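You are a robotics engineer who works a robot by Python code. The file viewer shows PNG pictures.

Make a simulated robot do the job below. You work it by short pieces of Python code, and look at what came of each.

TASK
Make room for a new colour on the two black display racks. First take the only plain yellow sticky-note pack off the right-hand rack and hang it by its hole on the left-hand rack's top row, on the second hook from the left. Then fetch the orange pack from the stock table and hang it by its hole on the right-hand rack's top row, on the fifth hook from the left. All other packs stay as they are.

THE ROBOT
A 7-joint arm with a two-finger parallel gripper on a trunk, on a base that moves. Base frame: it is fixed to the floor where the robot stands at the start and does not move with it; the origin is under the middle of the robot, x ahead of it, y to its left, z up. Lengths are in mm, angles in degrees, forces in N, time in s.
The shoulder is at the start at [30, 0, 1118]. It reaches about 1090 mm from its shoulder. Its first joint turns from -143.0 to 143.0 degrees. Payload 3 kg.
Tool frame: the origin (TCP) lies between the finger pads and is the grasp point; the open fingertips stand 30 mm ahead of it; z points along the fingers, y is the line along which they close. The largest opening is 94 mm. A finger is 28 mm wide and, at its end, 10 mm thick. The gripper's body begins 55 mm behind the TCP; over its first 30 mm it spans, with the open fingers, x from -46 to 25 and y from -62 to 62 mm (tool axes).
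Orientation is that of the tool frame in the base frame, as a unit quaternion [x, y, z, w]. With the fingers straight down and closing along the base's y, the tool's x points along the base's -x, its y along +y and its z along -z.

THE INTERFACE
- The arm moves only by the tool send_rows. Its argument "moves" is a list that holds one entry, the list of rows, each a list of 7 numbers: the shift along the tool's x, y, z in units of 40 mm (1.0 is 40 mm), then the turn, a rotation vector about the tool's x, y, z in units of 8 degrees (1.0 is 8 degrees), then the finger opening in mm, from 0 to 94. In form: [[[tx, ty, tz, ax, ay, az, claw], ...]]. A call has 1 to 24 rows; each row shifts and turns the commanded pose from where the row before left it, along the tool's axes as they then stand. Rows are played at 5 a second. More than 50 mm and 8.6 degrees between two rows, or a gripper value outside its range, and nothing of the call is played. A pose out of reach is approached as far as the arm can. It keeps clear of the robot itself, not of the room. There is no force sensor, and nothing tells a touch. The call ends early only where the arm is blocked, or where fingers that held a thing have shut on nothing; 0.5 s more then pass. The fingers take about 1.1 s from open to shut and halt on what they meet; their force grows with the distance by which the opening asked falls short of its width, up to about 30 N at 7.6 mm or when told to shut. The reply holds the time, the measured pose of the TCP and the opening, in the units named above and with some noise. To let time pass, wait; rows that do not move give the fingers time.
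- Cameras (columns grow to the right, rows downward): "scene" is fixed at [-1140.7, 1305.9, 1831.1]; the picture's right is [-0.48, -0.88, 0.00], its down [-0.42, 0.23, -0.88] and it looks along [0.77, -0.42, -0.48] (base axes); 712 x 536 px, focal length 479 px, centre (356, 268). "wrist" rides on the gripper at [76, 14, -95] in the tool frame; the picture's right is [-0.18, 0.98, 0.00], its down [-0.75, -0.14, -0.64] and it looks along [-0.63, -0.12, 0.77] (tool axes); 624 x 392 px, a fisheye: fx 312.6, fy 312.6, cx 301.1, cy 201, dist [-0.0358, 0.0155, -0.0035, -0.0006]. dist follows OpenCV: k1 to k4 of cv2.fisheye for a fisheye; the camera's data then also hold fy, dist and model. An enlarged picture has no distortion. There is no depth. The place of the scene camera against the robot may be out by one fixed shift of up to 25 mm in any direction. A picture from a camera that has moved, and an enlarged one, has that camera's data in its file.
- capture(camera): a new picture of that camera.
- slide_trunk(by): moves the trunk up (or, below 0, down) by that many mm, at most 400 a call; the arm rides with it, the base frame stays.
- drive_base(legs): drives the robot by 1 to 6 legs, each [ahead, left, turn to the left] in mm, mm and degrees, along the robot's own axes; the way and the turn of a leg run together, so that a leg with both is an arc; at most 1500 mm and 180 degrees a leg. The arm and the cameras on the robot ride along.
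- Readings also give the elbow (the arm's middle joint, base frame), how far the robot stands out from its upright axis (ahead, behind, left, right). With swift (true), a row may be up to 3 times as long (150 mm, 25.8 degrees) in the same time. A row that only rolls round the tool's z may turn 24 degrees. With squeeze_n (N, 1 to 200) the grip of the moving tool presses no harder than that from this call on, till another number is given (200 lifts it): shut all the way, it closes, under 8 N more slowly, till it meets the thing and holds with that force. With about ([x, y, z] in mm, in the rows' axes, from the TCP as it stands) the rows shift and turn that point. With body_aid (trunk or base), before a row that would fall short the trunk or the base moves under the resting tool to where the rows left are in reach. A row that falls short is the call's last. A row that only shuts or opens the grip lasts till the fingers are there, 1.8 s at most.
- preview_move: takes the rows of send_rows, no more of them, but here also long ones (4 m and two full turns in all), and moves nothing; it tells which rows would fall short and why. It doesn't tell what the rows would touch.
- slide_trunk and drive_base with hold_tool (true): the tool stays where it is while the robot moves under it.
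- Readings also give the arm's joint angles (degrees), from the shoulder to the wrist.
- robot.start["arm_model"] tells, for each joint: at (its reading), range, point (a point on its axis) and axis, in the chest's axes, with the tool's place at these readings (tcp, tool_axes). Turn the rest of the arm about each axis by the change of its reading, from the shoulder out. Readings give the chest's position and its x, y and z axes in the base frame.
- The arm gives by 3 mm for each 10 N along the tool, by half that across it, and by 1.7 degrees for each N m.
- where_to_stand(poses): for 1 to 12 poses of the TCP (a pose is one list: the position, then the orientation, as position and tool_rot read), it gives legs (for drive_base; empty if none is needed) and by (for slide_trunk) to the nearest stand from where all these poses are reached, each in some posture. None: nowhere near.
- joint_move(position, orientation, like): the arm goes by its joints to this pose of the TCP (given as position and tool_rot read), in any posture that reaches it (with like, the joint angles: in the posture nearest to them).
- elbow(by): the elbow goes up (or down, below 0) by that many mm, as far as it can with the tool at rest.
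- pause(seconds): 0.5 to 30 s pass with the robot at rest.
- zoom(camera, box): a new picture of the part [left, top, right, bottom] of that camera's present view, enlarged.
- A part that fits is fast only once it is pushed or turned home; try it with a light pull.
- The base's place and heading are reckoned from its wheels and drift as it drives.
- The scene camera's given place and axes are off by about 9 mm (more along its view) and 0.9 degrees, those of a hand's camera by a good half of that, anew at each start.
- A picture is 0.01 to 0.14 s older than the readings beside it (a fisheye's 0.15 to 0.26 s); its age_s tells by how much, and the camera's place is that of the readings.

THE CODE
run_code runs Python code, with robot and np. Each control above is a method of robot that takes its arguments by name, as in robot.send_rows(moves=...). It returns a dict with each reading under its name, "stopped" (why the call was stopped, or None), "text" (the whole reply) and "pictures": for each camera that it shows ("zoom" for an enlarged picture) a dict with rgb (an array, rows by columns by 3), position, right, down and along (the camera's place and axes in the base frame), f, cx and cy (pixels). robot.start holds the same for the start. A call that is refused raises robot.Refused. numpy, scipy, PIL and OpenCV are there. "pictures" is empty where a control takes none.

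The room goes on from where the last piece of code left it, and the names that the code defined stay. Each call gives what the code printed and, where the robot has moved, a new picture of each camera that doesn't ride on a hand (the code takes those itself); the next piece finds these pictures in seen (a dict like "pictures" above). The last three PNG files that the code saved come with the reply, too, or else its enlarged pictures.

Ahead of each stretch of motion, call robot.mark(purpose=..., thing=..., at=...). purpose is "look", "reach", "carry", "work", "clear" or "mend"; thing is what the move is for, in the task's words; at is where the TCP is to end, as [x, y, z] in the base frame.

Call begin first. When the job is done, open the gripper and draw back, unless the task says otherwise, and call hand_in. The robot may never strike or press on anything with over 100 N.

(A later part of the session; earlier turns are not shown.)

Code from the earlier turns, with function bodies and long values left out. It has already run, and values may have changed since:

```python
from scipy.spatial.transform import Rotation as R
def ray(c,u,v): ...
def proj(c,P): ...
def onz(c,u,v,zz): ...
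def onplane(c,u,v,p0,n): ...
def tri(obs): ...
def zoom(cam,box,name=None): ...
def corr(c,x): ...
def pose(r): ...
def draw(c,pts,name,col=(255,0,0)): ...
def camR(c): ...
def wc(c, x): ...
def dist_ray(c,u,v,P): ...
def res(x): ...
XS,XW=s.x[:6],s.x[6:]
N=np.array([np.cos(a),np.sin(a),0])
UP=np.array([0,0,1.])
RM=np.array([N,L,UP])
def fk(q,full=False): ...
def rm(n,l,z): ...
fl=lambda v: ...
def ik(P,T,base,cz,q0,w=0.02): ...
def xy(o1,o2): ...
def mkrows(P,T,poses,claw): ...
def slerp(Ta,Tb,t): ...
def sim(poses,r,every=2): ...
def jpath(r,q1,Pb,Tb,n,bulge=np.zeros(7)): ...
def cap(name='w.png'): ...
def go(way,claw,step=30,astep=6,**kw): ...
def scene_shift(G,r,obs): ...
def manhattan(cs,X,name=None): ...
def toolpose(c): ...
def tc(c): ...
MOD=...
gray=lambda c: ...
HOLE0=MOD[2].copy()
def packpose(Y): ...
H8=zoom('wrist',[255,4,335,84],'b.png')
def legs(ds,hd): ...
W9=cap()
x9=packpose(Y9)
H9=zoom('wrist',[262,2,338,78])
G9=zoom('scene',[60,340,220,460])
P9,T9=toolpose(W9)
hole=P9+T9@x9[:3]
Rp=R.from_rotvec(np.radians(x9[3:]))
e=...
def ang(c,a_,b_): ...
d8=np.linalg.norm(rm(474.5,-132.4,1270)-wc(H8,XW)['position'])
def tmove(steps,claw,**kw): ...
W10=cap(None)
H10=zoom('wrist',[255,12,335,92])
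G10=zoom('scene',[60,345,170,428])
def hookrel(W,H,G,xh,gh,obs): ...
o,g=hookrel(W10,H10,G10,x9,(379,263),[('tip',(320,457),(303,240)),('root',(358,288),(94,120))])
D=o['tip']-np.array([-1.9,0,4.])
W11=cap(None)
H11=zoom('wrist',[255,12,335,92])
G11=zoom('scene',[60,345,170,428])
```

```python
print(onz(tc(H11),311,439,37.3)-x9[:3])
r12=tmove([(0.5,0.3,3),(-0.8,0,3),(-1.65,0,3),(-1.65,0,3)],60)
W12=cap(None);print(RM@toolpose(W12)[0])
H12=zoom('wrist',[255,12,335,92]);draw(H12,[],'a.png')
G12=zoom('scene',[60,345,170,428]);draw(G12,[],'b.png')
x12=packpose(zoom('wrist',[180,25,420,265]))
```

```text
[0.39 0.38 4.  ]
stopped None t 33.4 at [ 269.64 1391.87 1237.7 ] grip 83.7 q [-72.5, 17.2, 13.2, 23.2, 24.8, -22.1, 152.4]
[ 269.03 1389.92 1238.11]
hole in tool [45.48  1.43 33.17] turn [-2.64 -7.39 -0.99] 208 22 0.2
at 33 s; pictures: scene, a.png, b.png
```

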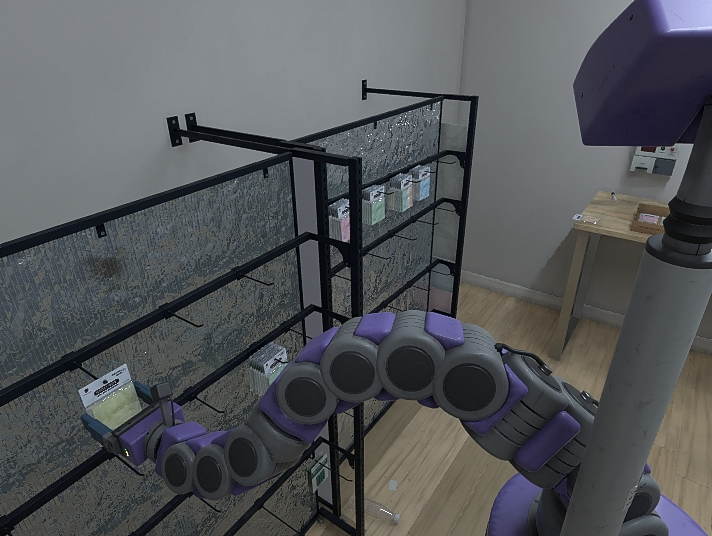

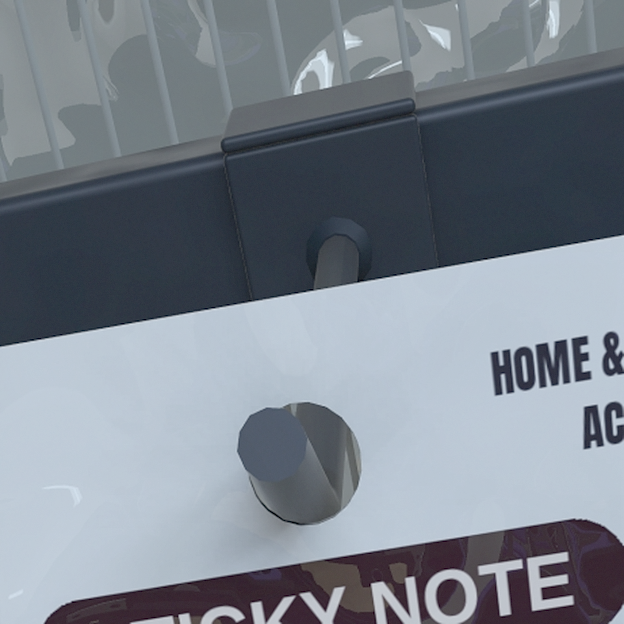

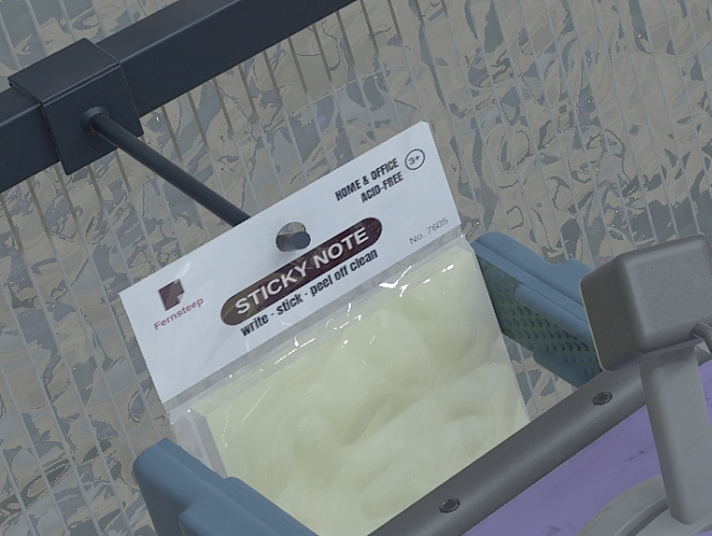

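```python
t=onz(tc(H12),272,444,25.3)-x9[:3];print(t)
robot.mark(purpose='carry',thing='plain yellow sticky-note pack',at=fl(rm(322,1391,1232)))
dx=t[0]-9.5
r13=tmove([(dx*.36,-0.6,3),(dx*.32,-0.3,3.2),(dx*.32,0,3.4),(0,0,5),(0,0,7)],60)
W13=cap(None);print(RM@toolpose(W13)[0])
H13=zoom('wrist',[255,22,335,102]);draw(H13,[],'a.png')
G13=zoom('scene',[60,345,170,428]);draw(G13,[],'b.png')
x13=packpose(zoom('wrist',[180,25,420,265]))
```

```text
[ 3.64 -1.31 -8.  ]
stopped None t 34.7 at [ 291.68 1391.   1232.9 ] grip 83.7 q [-72.3, 18.3, 13.3, 21.5, 24.6, -20.8, 152.4]
[ 290.83 1390.86 1232.27]
hole in tool [45.45  1.42 33.21] turn [-2.8  -7.44 -1.08] 202 24 0.21
at 35 s; pictures: scene, a.png, b.png
```

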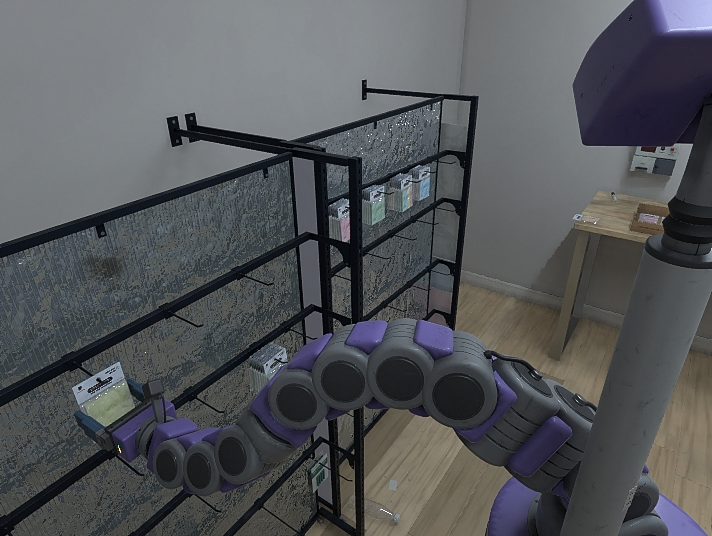

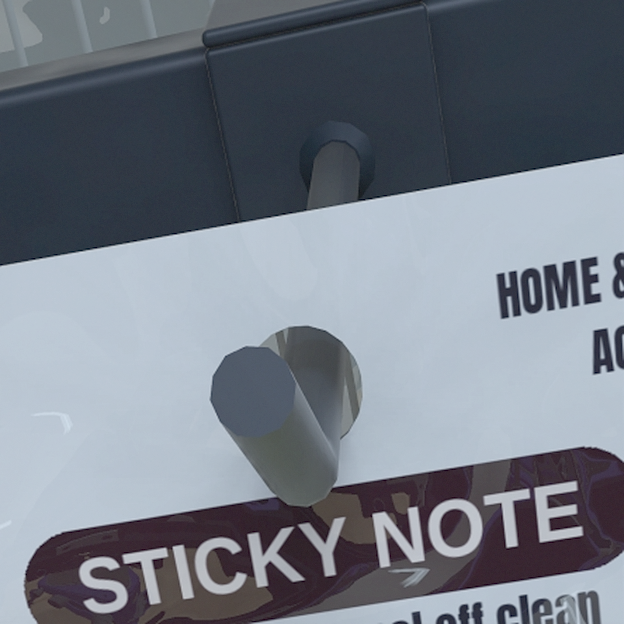

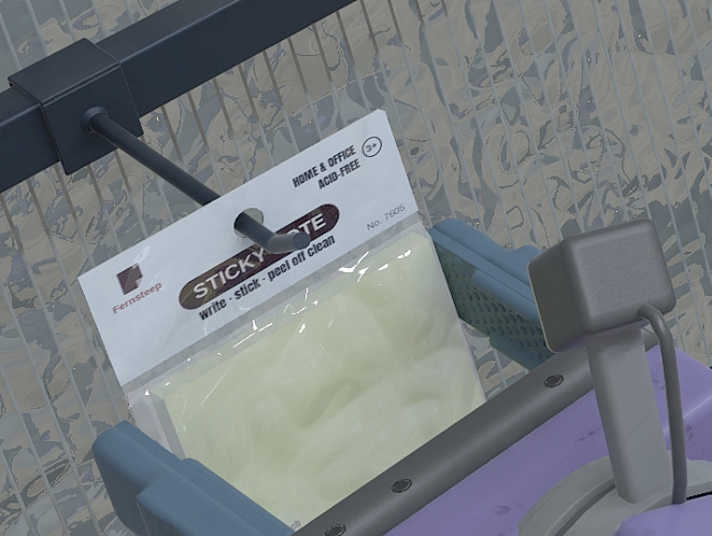

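```python
print(onz(tc(H13),253,390,3.5)-x9[:3],onz(tc(H13),337,164,110.6)-x9[:3])
r14=tmove([(0,0,8),(0,0.1,10),(0,0.1,10),(-0.3,0,5),(-0.9,0,1)],60)
x14=packpose(zoom('wrist',[180,25,420,265]))
robot.mark(purpose='clear',thing='plain yellow sticky-note pack',at=fl(rm(75,1395,1240)))
r15=tmove([(0,0,0)],94)
W15=cap('a.png')
G15=zoom('scene',[40,335,170,433]);draw(G15,[],'b.png')
```

```text
[  8.34  -0.31 -29.8 ] [-0.61  1.2  77.3 ]
stopped None t 36.0 at [ 325.05 1392.06 1232.3 ] grip 83.7 q [-72.2, 20.0, 13.3, 18.8, 25.1, -18.5, 151.6]
hole in tool [45.46  1.42 33.28] turn [-2.86 -7.51 -1.05] 199 21 0.2
stopped None t 36.5 at [ 326.3  1391.87 1232.1 ] grip 94.1 q [-72.2, 20.0, 13.3, 18.7, 25.2, -18.4, 151.4]
at 37 s; pictures: scene, a.png, b.png
```

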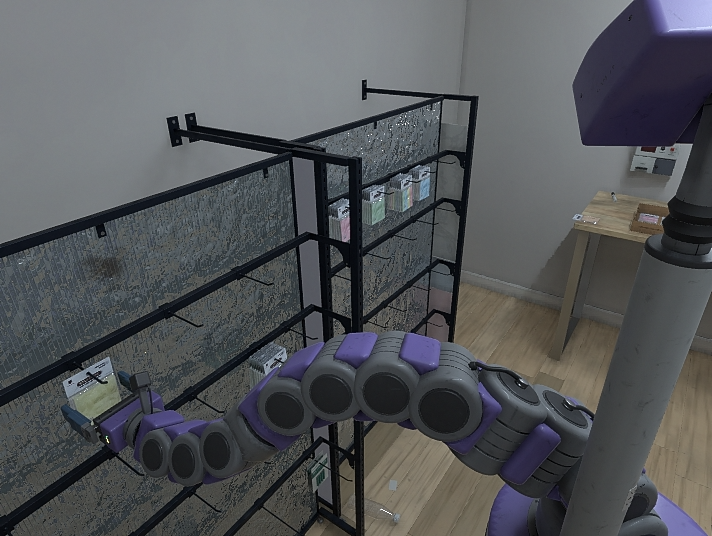

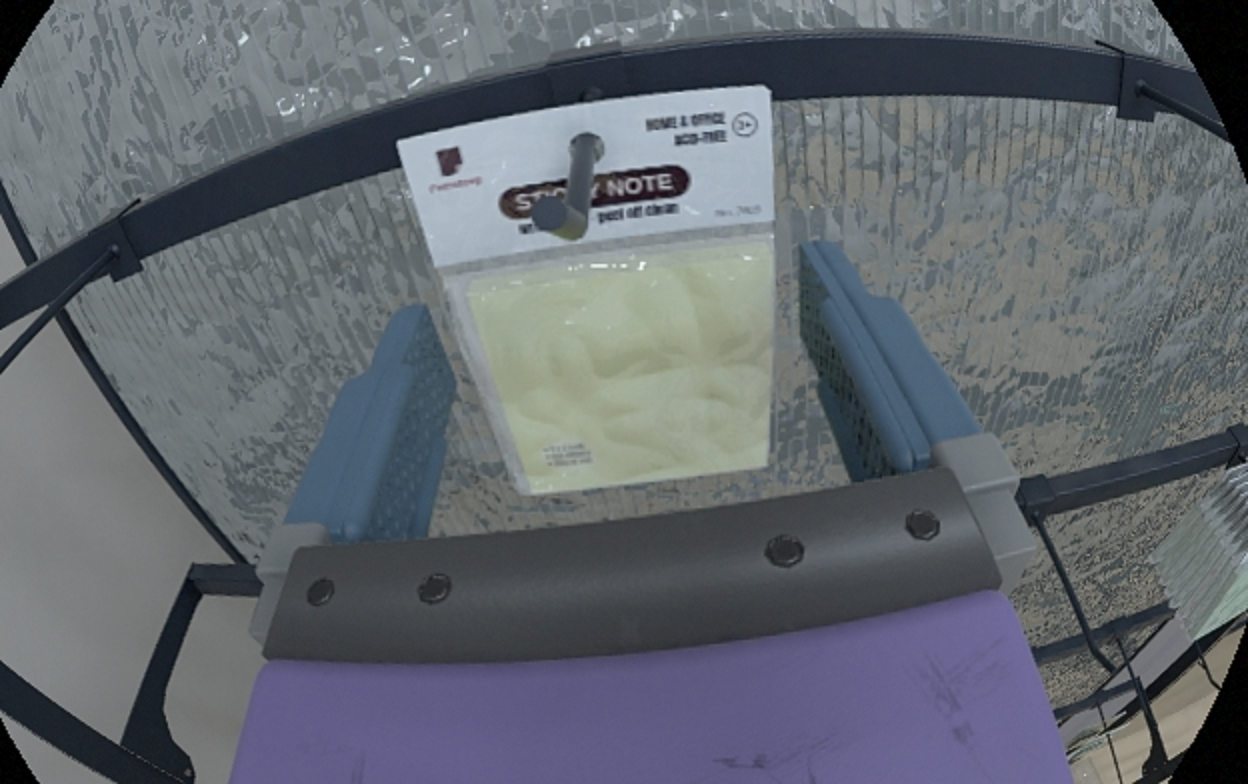

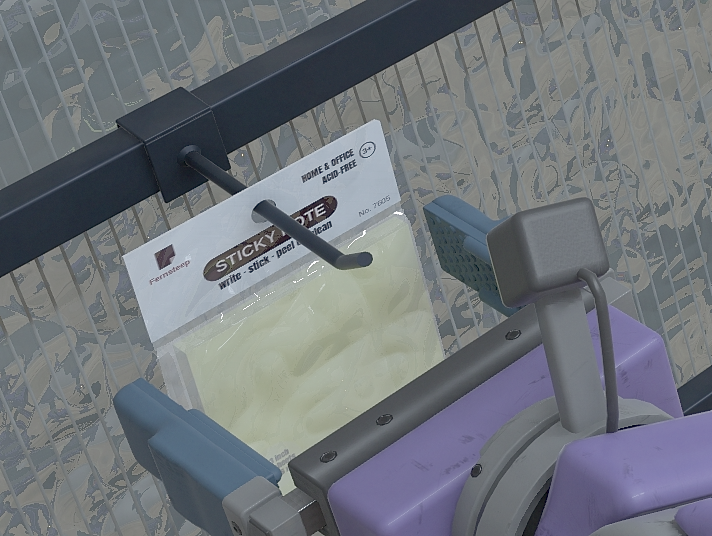

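```python
r16=tmove([(0,0,-15),(0,0,-30),(0,0,-40),(2,0,-45),(3,0,-45),(3,0,-40),(2,0,-25),(0,0,-10)],94)
W16=cap('a.png')
Y16=zoom('wrist',[250,4,350,104],'b.png')
print(r16['text'])
ch=np.array(r16['chest position']);print(RM@ch)
RD=np.array([N,np.cross(-UP,N),-UP]).T;print(np.linalg.det(RD))
for bn,bl in[(-355,-425),(-370,-450)]:
  b=rm(bn,bl,0)
  for P in[(-75,-858,1060),(-75,-858,917)]:
    print(ik(rm(*P),RD,[b[0],b[1],0],1203,np.array([28,20,0,20,0,12,120.])))
```

```text
stopped None t 38.8 at [  75.71 1387.75 1242.2 ] grip 94.1 q [-80.5, 10.9, 16.1, 34.3, 30.6, -33.2, 154.7]
t: 38.8
position: [-567.0, 1268.9, 1242.2]
tool_rot: [0.688, 0.171, 0.684, -0.172]
gripper_width: 94.1
joint angles: [-80.5, 10.9, 16.1, 34.3, 30.6, -33.2, 154.7]
elbow: [-752.0, 1058.0, 1450.2]
joints allow a turn about the tool's z of: [40.0, -60.0]
trunk travel left (down, up): [-210.0, 180.0]
robot x, y, heading: [-916.1, 761.4, 0.5]
stands out: [408.0, 300.0, 569.0, 258.0]
chest position: [-915.8, 764.3, 1202.0]
chest axes: [[1.0, 0.0091, -0.0011], [-0.0091, 1.0, -0.0032], [0.001, 0.0032, 1.0]]
[-465.17 1098.39 1202.  ]
1.0
(array([ 29.74,  20.33,   0.54,  16.31,  -0.7 ,  17.95, 122.53]), np.float64(0.005137377169200116))
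(array([ 29.2 ,  26.93,   0.94,  12.63,  -0.45,  16.26, 122.05]), np.float64(0.007988430544694813))
(array([ 27.46,  20.09,  -0.15,  17.26,   0.14,  16.91, 125.5 ]), np.float64(0.004058716319527821))
(array([ 26.68,  26.73,   0.48,  13.65,  -0.28,  15.1 , 125.37]), np.float64(0.006437579926392612))
at 39 s; pictures: scene, a.png, b.png
```

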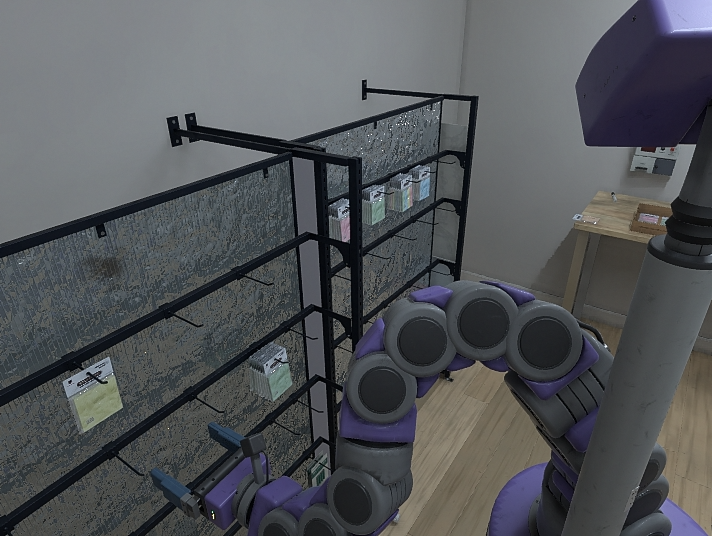

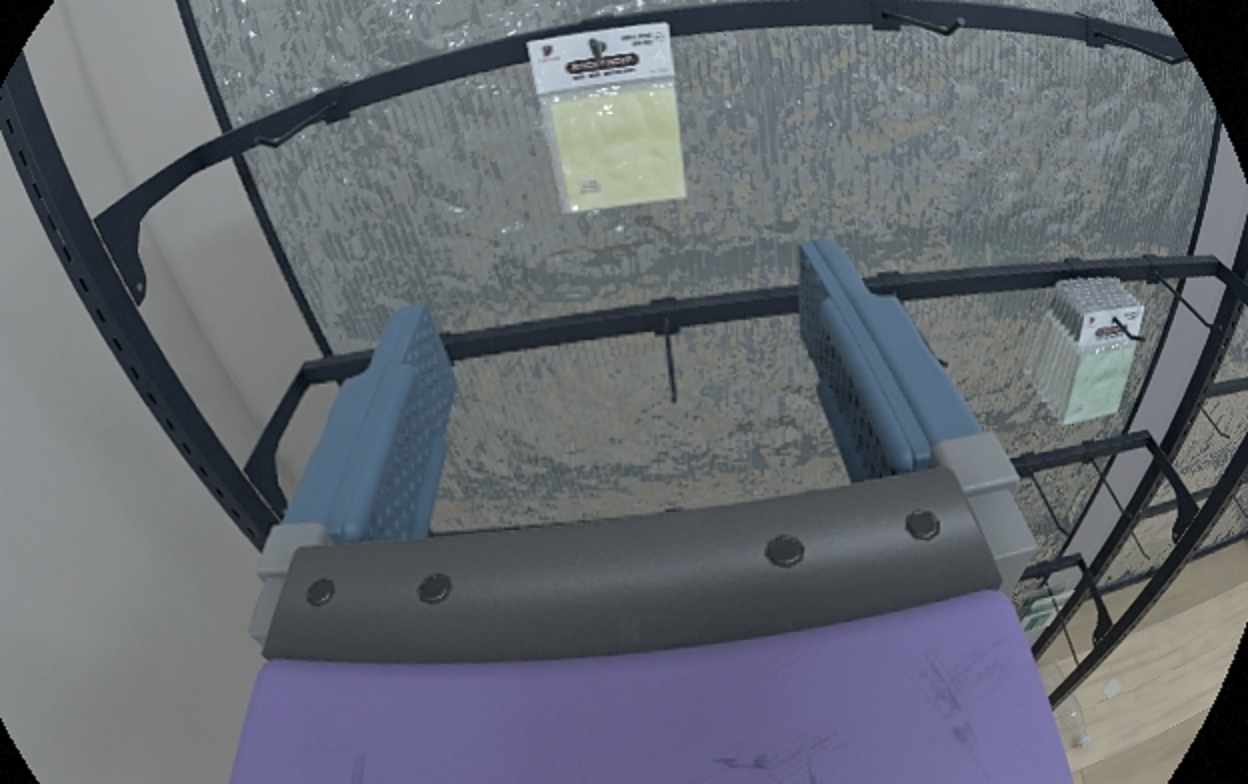

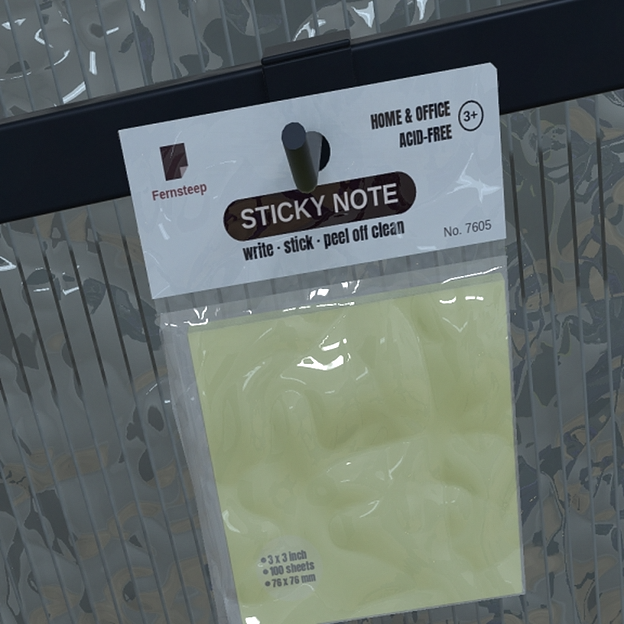

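```python
robot.mark(purpose='reach',thing='orange pack',at=fl(rm(-75,-858,917)))
r17=robot.drive_base(legs=legs([(0,-790),(95,-730)],0.0));print(r17['text'])
W17=cap('a.png');print(RM@toolpose(W17)[0],RM@np.array(r17['chest position']))
H17=zoom('wrist',[255,2,355,102]);draw(H17,[],'b.png')
G17=zoom('scene',[470,135,550,195]);P_,T_=toolpose(W17)
draw(wc(G17,XS),[P_+T_@np.array([x,s*47,30]) for x in(-13,13) for s in(-1,1)],'c.png')
```

```text
t: 47.0
position: [215.7, -17.3, 1243.0]
tool_rot: [0.69, 0.158, 0.688, -0.159]
gripper_width: 94.1
joint angles: [-80.6, 10.9, 16.1, 34.3, 30.6, -33.3, 154.7]
elbow: [23.7, -221.6, 1447.7]
trunk travel left (down, up): [-209.0, 181.0]
robot x, y, heading: [-153.2, -511.0, -1.7]
stands out: [407.0, 298.0, 569.0, 264.0]
chest position: [-151.3, -507.4, 1202.4]
chest axes: [[0.9996, -0.0295, -0.0011], [0.0295, 0.9996, -0.0033], [0.0012, 0.0033, 1.0]]
[ 183.18 -115.32 1243.52] [-366.5  -382.13 1202.4 ]
at 47 s; pictures: scene, a.png, b.png, c.png
```

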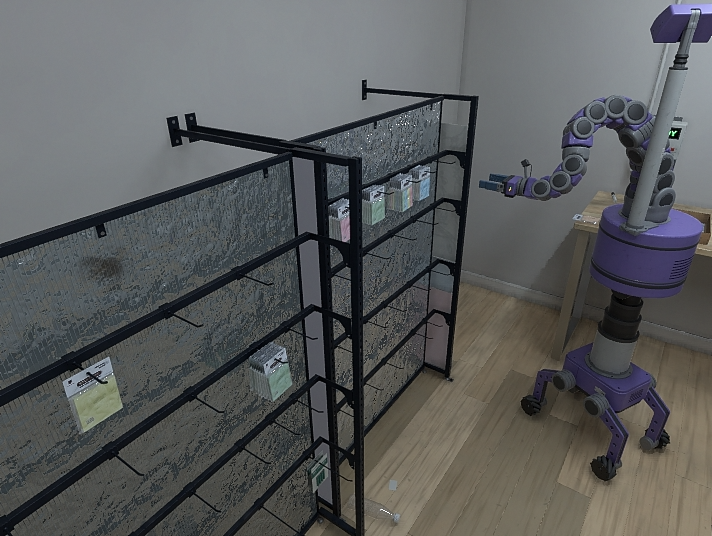

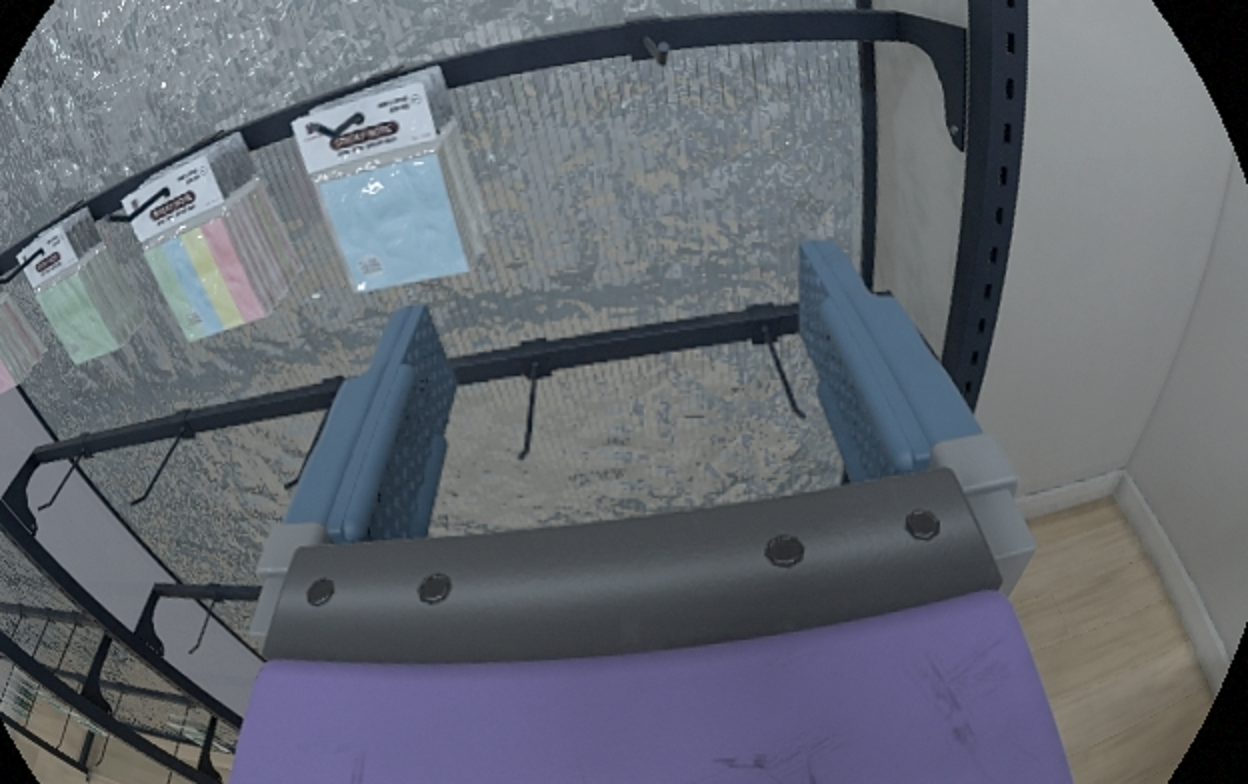

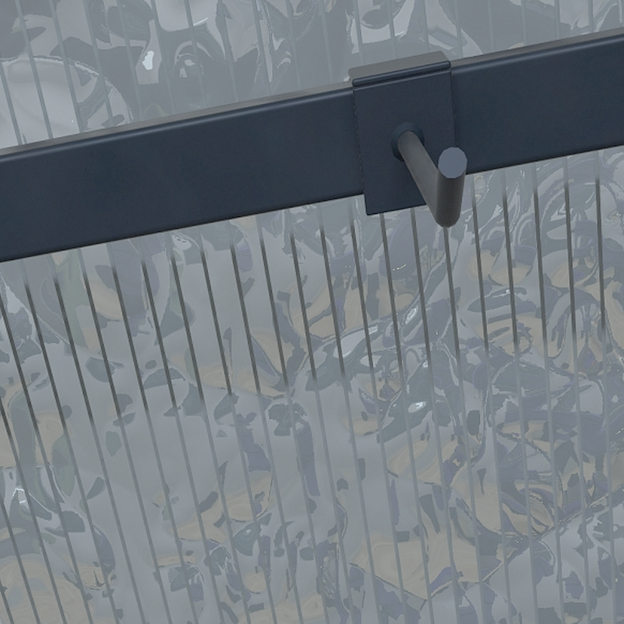

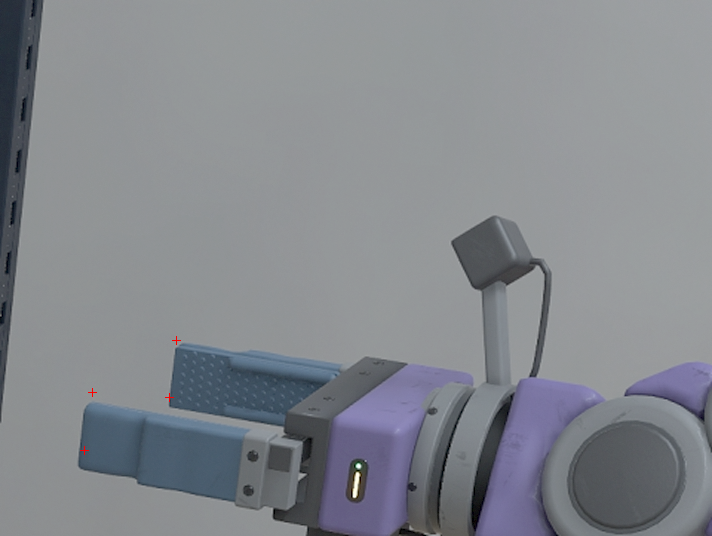

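```python
Ms=[zoom('wrist',b_) for b_ in([380,4,520,130],[450,100,600,270],[215,110,405,250],[10,160,160,330])]
mx,_=manhattan(Ms,XW)
d=21.616/ang(H17,(368,214),(458,201));print(d)
for n_ in(355,360,366):print(RM@onplane(wc(H17,XW),453,162,rm(n_,0,0),N),RM@onplane(wc(H17,XW),407,140,rm(n_+108,0,0),N))
ch=np.array(r17['chest position']);hd=r17['robot x, y, heading'][2]
Pb=rm(-55,-845,1060)
q1,e=ik(Pb,RD,[ch[0],ch[1],hd],ch[2],np.array([22,18,5,20,0,15,120.]));print(q1,e)
def clear(poses):
    return max((RM@(P+T@np.array(v)))[0] for P,T in poses for v in[(14,57,30),(14,-57,30),(-14,57,30),(-14,-57,30),(110,14,-90),(60,42,30),(60,-42,30)])
for bulge in([0]*7,[0,-3,0,4,0,4,0],[0,-2,0,5,0,5,0],[0,-3,0,6,0,0,0]):
    poses=jpath(r17,q1,Pb,RD,24,bulge)
    rows=mkrows(*pose(r17),poses,94);a_=np.array(rows);print(clear(poses),min(P[2] for P,T in poses),np.linalg.norm(a_[:,:3],axis=1).max()*40,np.linalg.norm(a_[:,3:6],axis=1).max()*8)
    sim(poses,r17,4)
    print(robot.preview_move(moves=[rows])['text'])
```

```text
room-axes turn that squares the picture [-0.51  0.5   0.38] 73 [17 20 36] 0.0487445096998679
407.9246198031473
[ 355.   -150.54 1287.25] [ 463.   -150.65 1278.3 ]
[ 360.   -150.99 1286.55] [ 468.   -150.97 1277.69]
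[ 366.   -151.53 1285.71] [ 474.   -151.36 1276.95]
[ 22.73  21.3    3.7   12.91  -3.64  21.47 123.3 ] 0.008502504757039302
365.7318178307311 1053.3610940497351 54.15276359018283 5.150079971690306
[ 250.42 -172.49 1192.44] [ 0.98 -0.08 -0.2 ] [-66.99  21.14  13.49  18.6   28.72 -15.2  147.  ] 0.0
[ 297.31 -273.6  1146.75] [ 0.91 -0.11 -0.4 ] [-55.55  21.63  14.21  17.05  27.18  -8.72 138.64] 0.0
[ 301.53 -412.73 1105.56] [ 0.78 -0.14 -0.6 ] [-40.86  21.76  14.99  16.36  25.91  -2.31 126.41] 0.0
[ 245.   -572.86 1072.31] [ 0.58 -0.16 -0.8 ] [-13.19  22.4    9.77  18.14  50.6    2.14  88.79] 0.0
[ 122.1  -726.86 1054.43] [ 0.3  -0.13 -0.94] [  8.64  22.64   9.8   23.9  102.82   1.13  15.97] 0.0
[ -55. -845. 1060.] [-0. -0. -1.] [ 18.22  21.9   16.08  24.9  131.19  -5.67 -29.39] 0.0
every row is in reach
278.9775952402783 1060.0 55.56415954341389 5.886509726280532
[ 205.95 -166.54 1190.99] [ 0.93  0.03 -0.37] [-66.68  19.27  14.04  21.58  24.4  -13.73 148.92] 0.0
[ 211.75 -243.77 1149.41] [ 0.78  0.06 -0.63] [-55.19  18.71  14.66  21.76  22.54  -6.53 140.74] 0.0
[ 202.47 -356.48 1117.12] [ 0.59  0.06 -0.81] [-37.12  18.82  12.23  21.74  25.78   0.04 127.93] 0.0
[ 164.97 -506.04 1091.83] [ 0.39  0.04 -0.92] [-10.    19.07   1.23  20.31  24.24   7.55 128.82] 0.0
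[  82.03 -678.32 1072.86] [ 0.19  0.01 -0.98] [  7.96  19.73   0.63  17.31   9.68  14.63 129.57] 0.0
[ -55. -845. 1060.] [-0. -0. -1.] [ 24.29  21.32   2.48  12.92  -2.46  21.46 123.41] 0.0
every row is in reach
253.63975958284152 1055.0408681179388 57.29347071081247 7.2952591831457765
[ 193.55 -165.67 1171.15] [ 0.9   0.05 -0.44] [-66.57  19.49  14.15  21.96  24.96 -12.73 147.37] 0.0
[ 181.04 -239.54 1119.12] [ 0.67  0.09 -0.73] [-54.72  19.24  14.72  22.53  24.84  -5.13 137.86] 0.0
[ 160.98 -343.47 1085.93] [ 0.45  0.11 -0.89] [-35.14  19.66  10.73  22.81  29.95   1.39 125.16] 0.0
[ 127.3  -484.85 1065.38] [ 0.26  0.11 -0.96] [ -9.92  19.82   0.86  21.05  24.5    8.81 128.94] 0.0
[  61.17 -659.13 1055.5 ] [ 0.12  0.08 -0.99] [  7.89  20.27   0.63  17.81   9.91  15.27 129.31] 0.0
[ -55. -845. 1060.] [-0. -0. -1.] [ 24.33  21.32   2.45  12.92  -2.43  21.46 123.41] 0.0
every row is in reach
253.90189038383042 1060.0 56.19399055809323 5.281405896772906
[ 193.6  -179.54 1202.2 ] [ 0.94  0.   -0.33] [-66.39  18.95  14.17  22.72  23.53 -15.76 148.26] 0.0
[ 190.61 -258.78 1161.54] [ 0.8   0.   -0.59] [-55.11  18.33  14.94  23.57  21.55  -9.88 140.35] 0.0
[ 179.22 -363.02 1124.21] [ 0.63 -0.   -0.78] [-39.4   18.43  14.36  23.54  21.95  -3.73 129.12] 0.0
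[ 148.12 -502.35 1091.7 ] [ 0.43 -0.01 -0.9 ] [-12.5   19.17   5.19  22.54  29.02   3.37 117.86] 0.0
[  75.52 -672.18 1068.01] [ 0.22 -0.02 -0.98] [ 10.69  19.72  -1.67  18.42  13.83  12.48 127.52] 0.0
[ -55. -845. 1060.] [-0. -0. -1.] [ 27.07  21.34   0.32  12.91  -0.36  21.47 123.6 ] 0.0
every row is in reach
at 47 s; pictures: scene, 131_zoom.png, 132_zoom.png, 133_zoom.png
```

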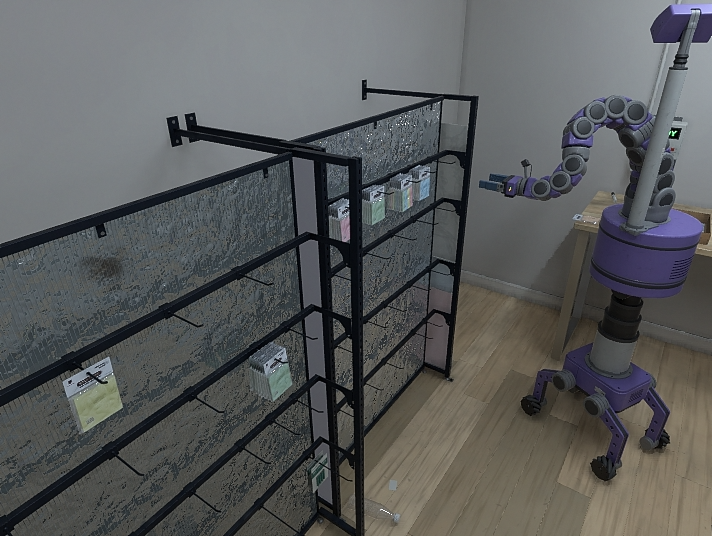

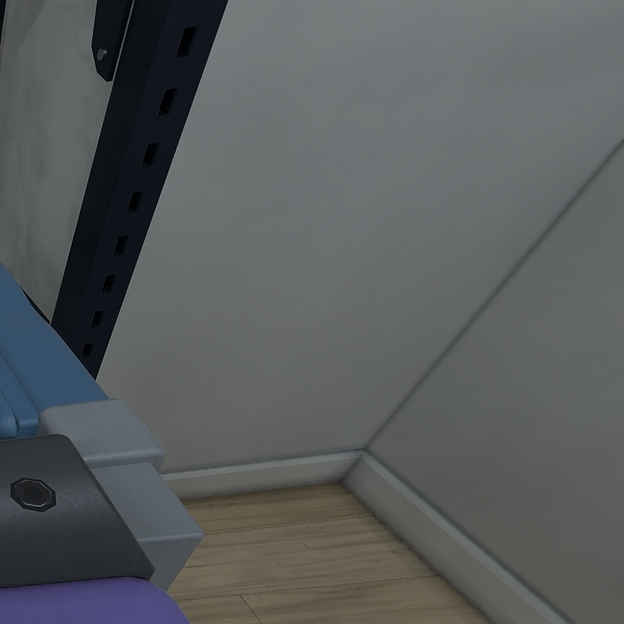

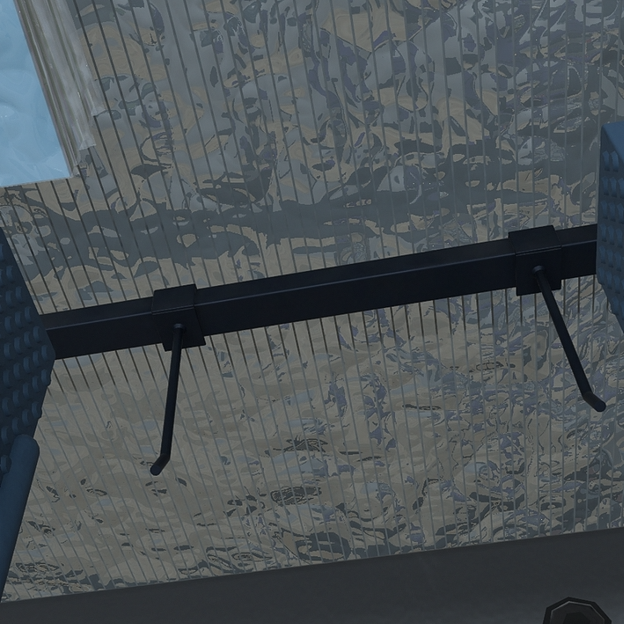

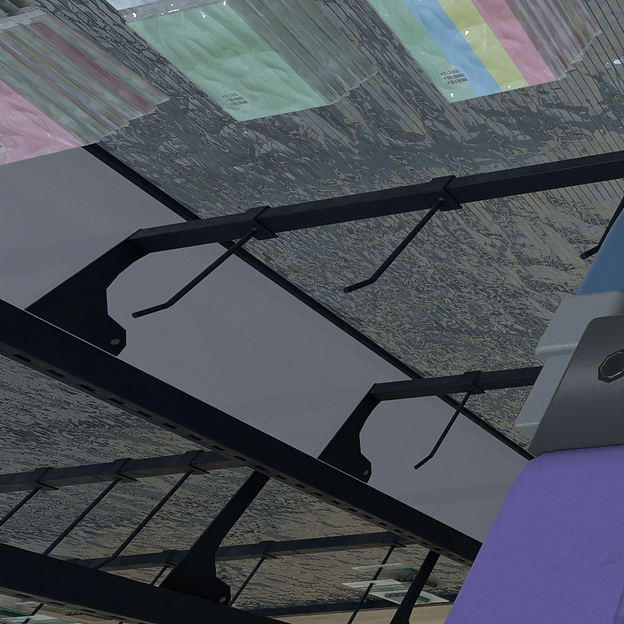

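```python
def resample(P0_,T0_,poses,n,rotw=4.5,ease=0.35):
    al=[(P0_,T0_)]+poses
    s=np.r_[0,np.cumsum([np.hypot(np.linalg.norm(b[0]-a[0]),rotw*np.degrees(R.from_matrix(a[1].T@b[1]).magnitude())) for a,b in zip(al,al[1:])])]
    w=np.ones(n);w[0]=w[-1]=ease;w[1]=w[-2]=(1+ease)/2;out=[]
    for u in np.cumsum(w)/w.sum()*s[-1]:
        i=min(np.searchsorted(s,u),len(s)-1);t=(u-s[i-1])/(s[i]-s[i-1]);out.append((al[i-1][0]*(1-t)+al[i][0]*t,slerp(al[i-1][1],al[i][1],t)))
    return out
Pb=rm(-65,-860,1060)
q1,e=ik(Pb,RD,[ch[0],ch[1],hd],ch[2],np.array([22,18,5,20,0,15,120.]))
poses=resample(*pose(r17),jpath(r17,q1,Pb,RD,48,[0,-3,0,6,0,0,0]),24,rotw=3)
rows=mkrows(*pose(r17),poses,94);a_=np.array(rows);mxs=np.linalg.norm(a_[:,:3],axis=1).max()*40;print(clear(poses),mxs,np.linalg.norm(a_[:,3:6],axis=1).max()*8)
pv=robot.preview_move(moves=[rows])['text'];print(pv)
assert 'every row' in pv and clear(poses)<275
robot.mark(purpose='reach',thing='orange pack',at=fl(Pb))
r18=robot.send_rows(moves=[rows]);print(r18['text'])
W18=cap('a.png');print(RM@toolpose(W18)[0],RM@toolpose(W18)[1])
```

```text
258.64167782871755 40.472228979804896 8.120618513807495
every row is in reach
t: 52.9
position: [335.8, -793.6, 1056.9]
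tool_rot: [0.972, 0.236, -0.001, -0.001]
gripper_width: 94.1
joint angles: [31.7, 15.2, -2.1, 22.4, 4.3, 15.0, 119.3]
elbow: [212.9, -715.2, 1467.0]
joints allow a turn about the tool's z of: [60.0, -300.0]
trunk travel left (down, up): [-209.0, 181.0]
robot x, y, heading: [-153.3, -510.8, -1.7]
stands out: [598.0, 299.0, 271.0, 331.0]
chest position: [-150.6, -513.9, 1202.2]
chest axes: [[0.9996, -0.0295, -0.0024], [0.0295, 0.9996, 0.0012], [0.0024, -0.0013, 1.0]]
[ -64.92 -858.73 1055.29] [[ 1.  0. -0.]
 [ 0. -1.  0.]
 [-0. -0. -1.]]
at 53 s; pictures: scene, a.png
```

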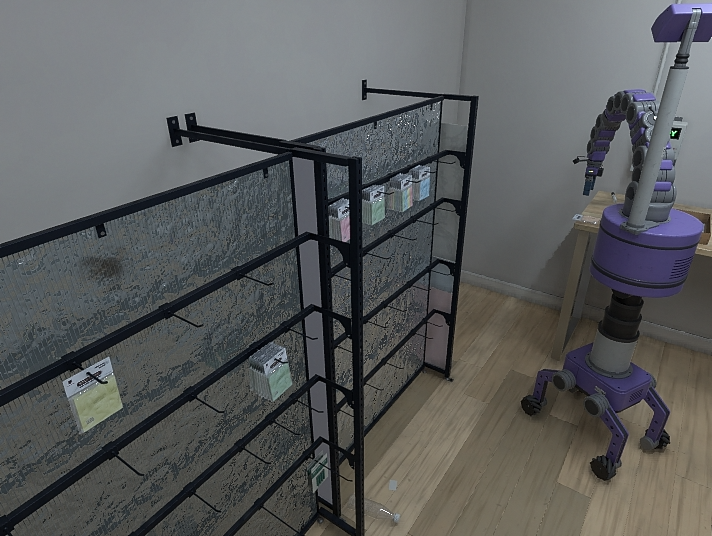

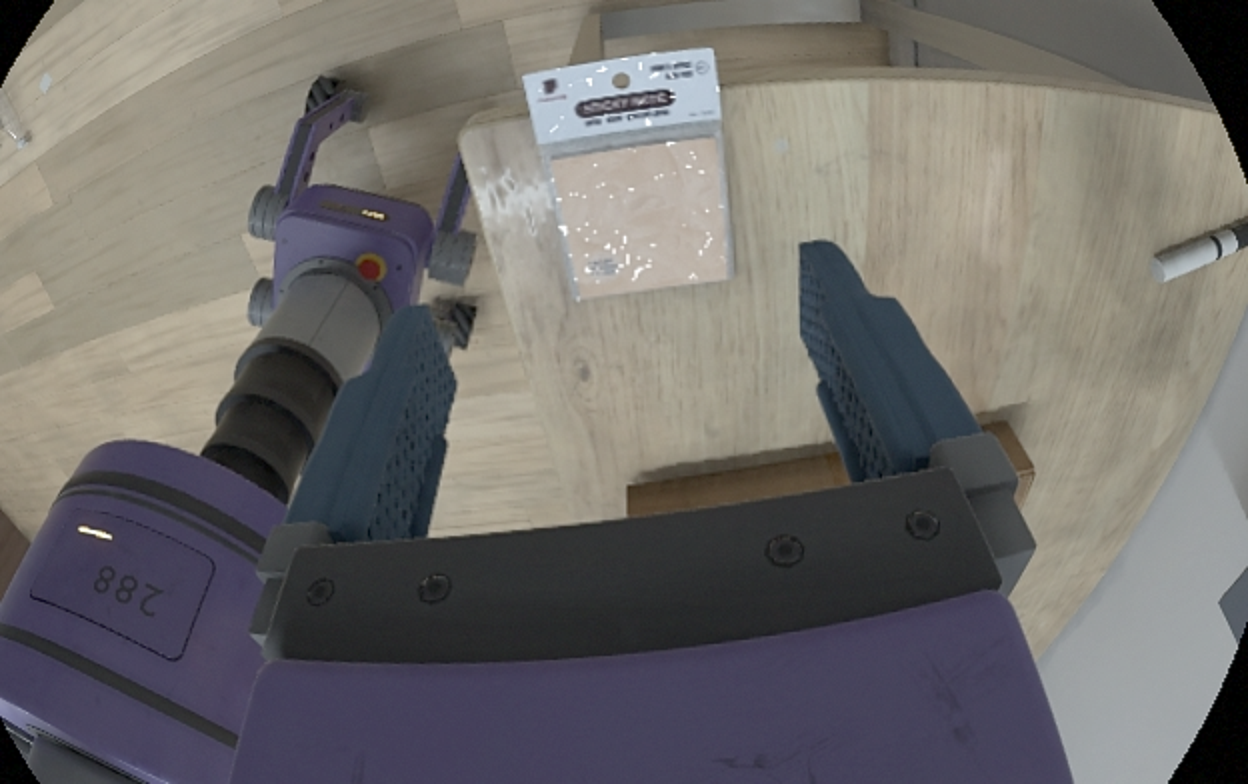

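```python
O18=zoom('wrist',[245,15,385,155],'a.png');x18=packpose(O18)
P_,T_=toolpose(W18);print('hole',RM@(P_+T_@x18[:3]))
G18=zoom('scene',[555,168,635,228]);draw(wc(G18,XS),[P_+T_@np.array([x,s*47,30]) for x in(-13,13) for s in(-1,1)]+[P_+T_@x18[:3]],'b.png')
```

```text
hole in tool [ 31.23  10.3  176.29] turn [-3.75 -4.15 -1.07] 113 8 0.21
hole [ -33.81 -868.57  878.96]
at 53 s; pictures: a.png, b.png
```

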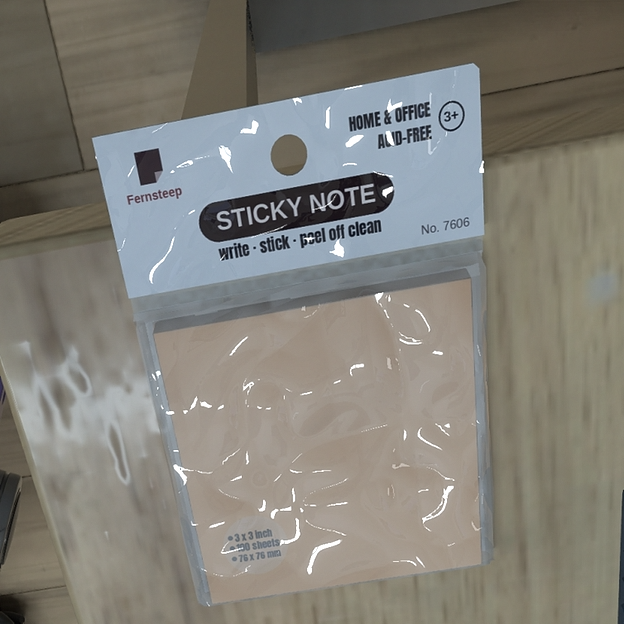

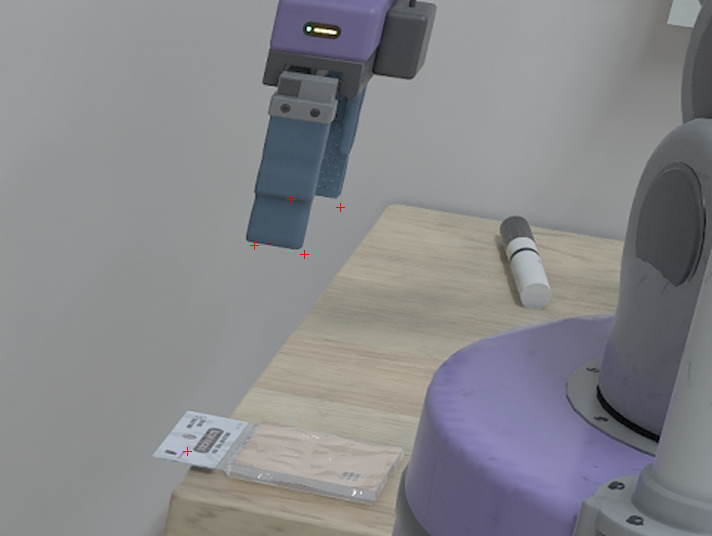

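```python
c=tc(O18)
A=np.array([onz(c,u,v,174+dz) for u,v,dz in[(92,138,0),(478,62,0),(289,155,0),(129,299,0),(484,250,0),(155,334,-5),(470,279,-5),(211,604,-5),(481,565,-5),(197,604,0),(494,560,0)]]);print(A)
yaw=np.degrees(np.arctan2(-(A[1,0]-A[0,0]),A[1,1]-A[0,1]));top=(A[0]+A[1])/2;bot=(A[9]+A[10])/2;yaw2=np.degrees(np.arctan2(top[1]-bot[1],top[0]-bot[0]));print(yaw,yaw2)
yw=(yaw+yaw2)/2;assert abs(yw)<3
tgt=A[2]-46*np.array([np.cos(np.radians(yw)),np.sin(np.radians(yw)),0])
D=np.array([tgt[0],tgt[1],108.]);print(D)
robot.mark(purpose='reach',thing='orange pack',at=fl(P_+T_@np.array([tgt[0],tgt[1],148.])))
r19=tmove([list(D*k)+[0,0,yw*k] for k in(.15,.25,.27,.22,.11)],94)
W19=cap('w.png');P_,T_=toolpose(W19);print(RM@P_)
O19=zoom('wrist',[205,10,405,210],'a.png');x19=packpose(O19);print('hole',RM@(P_+T_@x19[:3]))
G19=zoom('scene',[560,190,620,235]);draw(G19,[],'b.png')
```

```text
[[ 42.55 -31.47 174.  ]
 [ 40.94  52.06 174.  ]
 [ 31.32  10.23 174.  ]
 [  8.59 -32.1  174.  ]
 [  3.82  51.29 174.  ]
 [  1.08 -27.25 169.  ]
 [ -0.42  47.09 169.  ]
 [-73.29 -29.55 169.  ]
 [-74.95  45.43 169.  ]
 [-75.41 -34.25 174.  ]
 [-76.94  49.65 174.  ]]
1.1042961242078124 1.2592088109673767
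[-14.67   9.28 108.  ]
stopped None t 54.4 at [ -78.45 -872.19  951.  ] grip 94.1 q [33.6, 19.4, -2.0, 22.2, 4.1, 11.0, 118.4]
[ -78.78 -870.92  949.99]
hole in tool [-14.21 -25.6   68.01] turn [-1.39 -0.48 -2.73] 54 0 0.18
hole [ -92.44 -845.09  881.95]
at 55 s; pictures: scene, w.png, a.png, b.png
```

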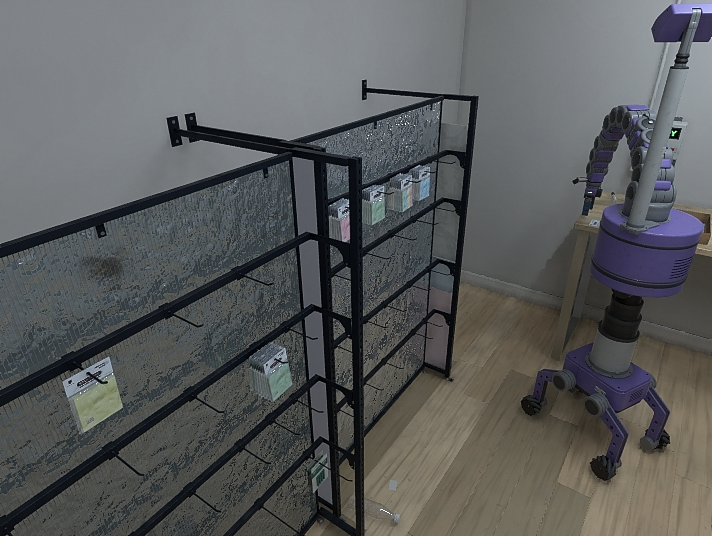

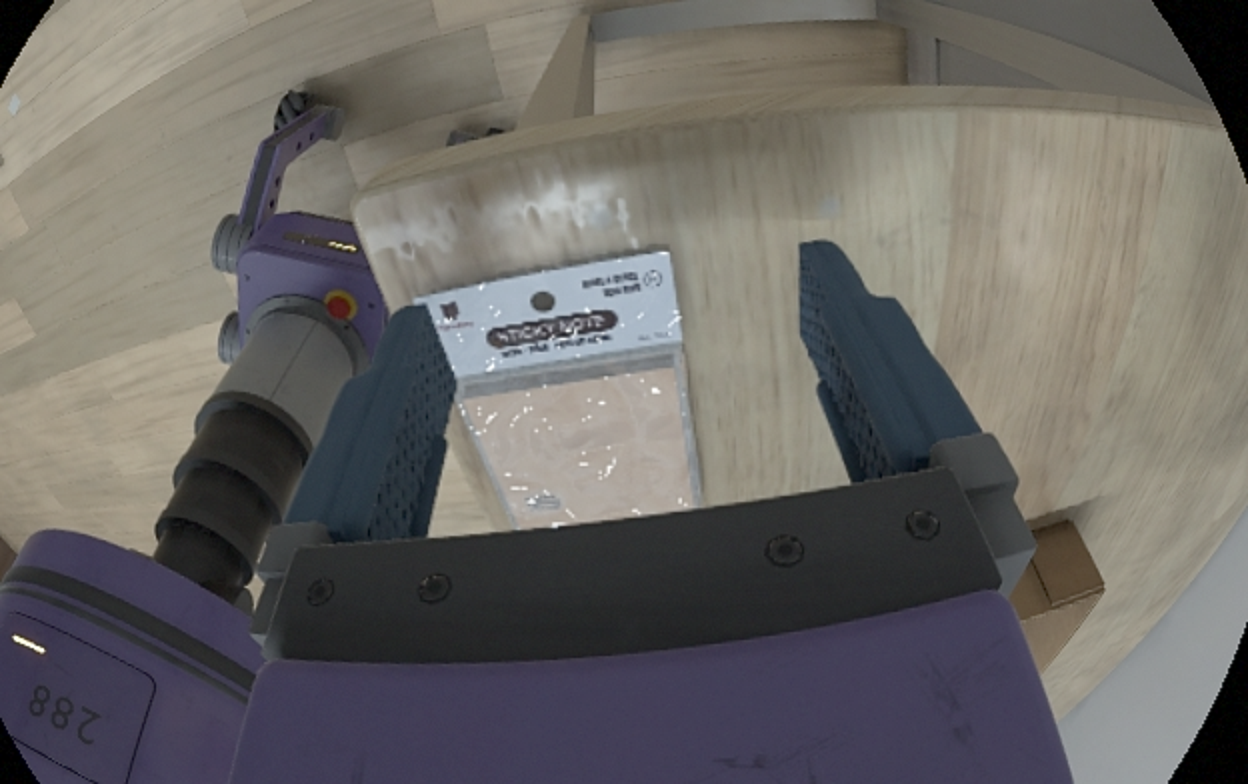

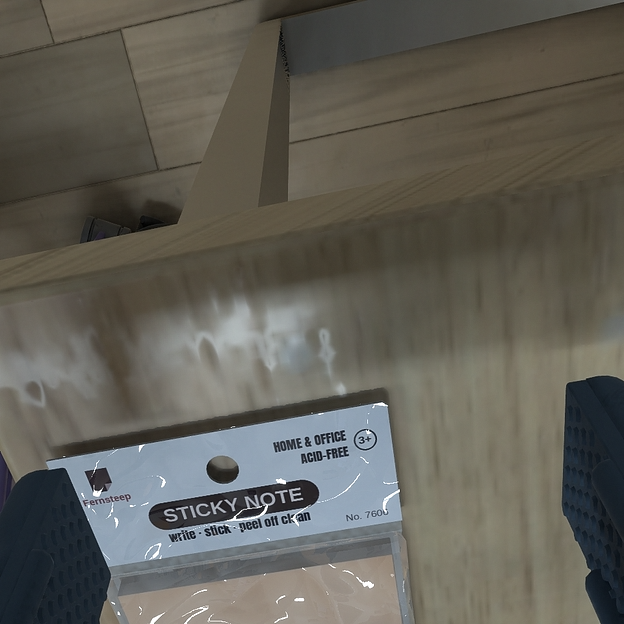

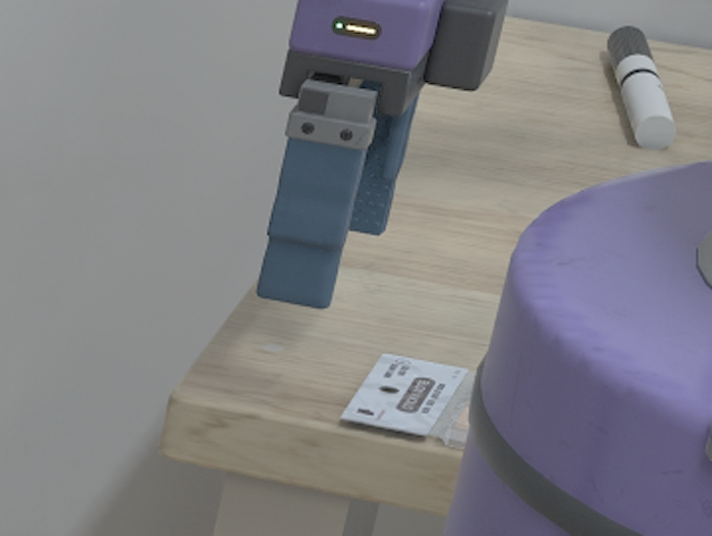

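```python
import time
O19b=zoom('wrist',[195,110,365,280],'a.png');xa=packpose(O19b)
time.sleep(1.5)
O19c=zoom('wrist',[195,110,365,280]);xb=packpose(O19c)
g=wc(G19,XS)
for q in[(13,-57,30),(-13,-57,30),(-13,47,30),(-13,-47,30)]:print(q,proj(g,P_+T_@np.array(q)))
print(proj(g,P_+T_@xb[:3]))
S19=zoom('scene',[560,160,712,274],'b.png')
```

```text
hole in tool [-14.56 -25.64  68.58] turn [-1.16 -0.55 -2.65] 93 4 0.23
hole in tool [-14.49 -25.63  68.48] turn [-1.23 -0.51 -2.68] 93 2 0.23
(13, -57, 30) [256.65 305.8 ]
(-13, -57, 30) [321.67 319.51]
(-13, 47, 30) [379.13 245.42]
(-13, -47, 30) [327.35 312.19]
[322.26 381.2 ]
at 55 s; pictures: a.png, b.png
```

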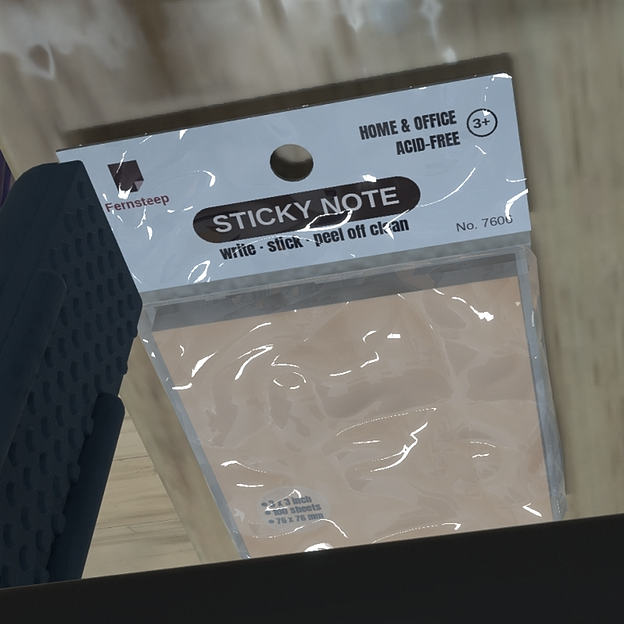

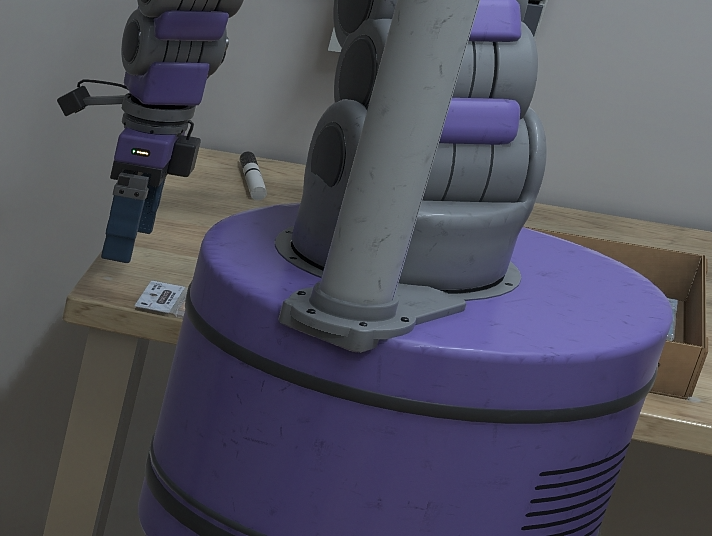

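```python
print(O19c['age_s'],G19['age_s'],S19['age_s'])
r20=robot.pause(seconds=1.0);print(r20['t'])
W20=cap('w.png');P_,T_=toolpose(W20)
G20=zoom('scene',[560,190,620,235]);draw(G20,[],'b.png')
```

```text
0.201 0.05 0.05
55.7
at 56 s; pictures: scene, w.png, b.png
```

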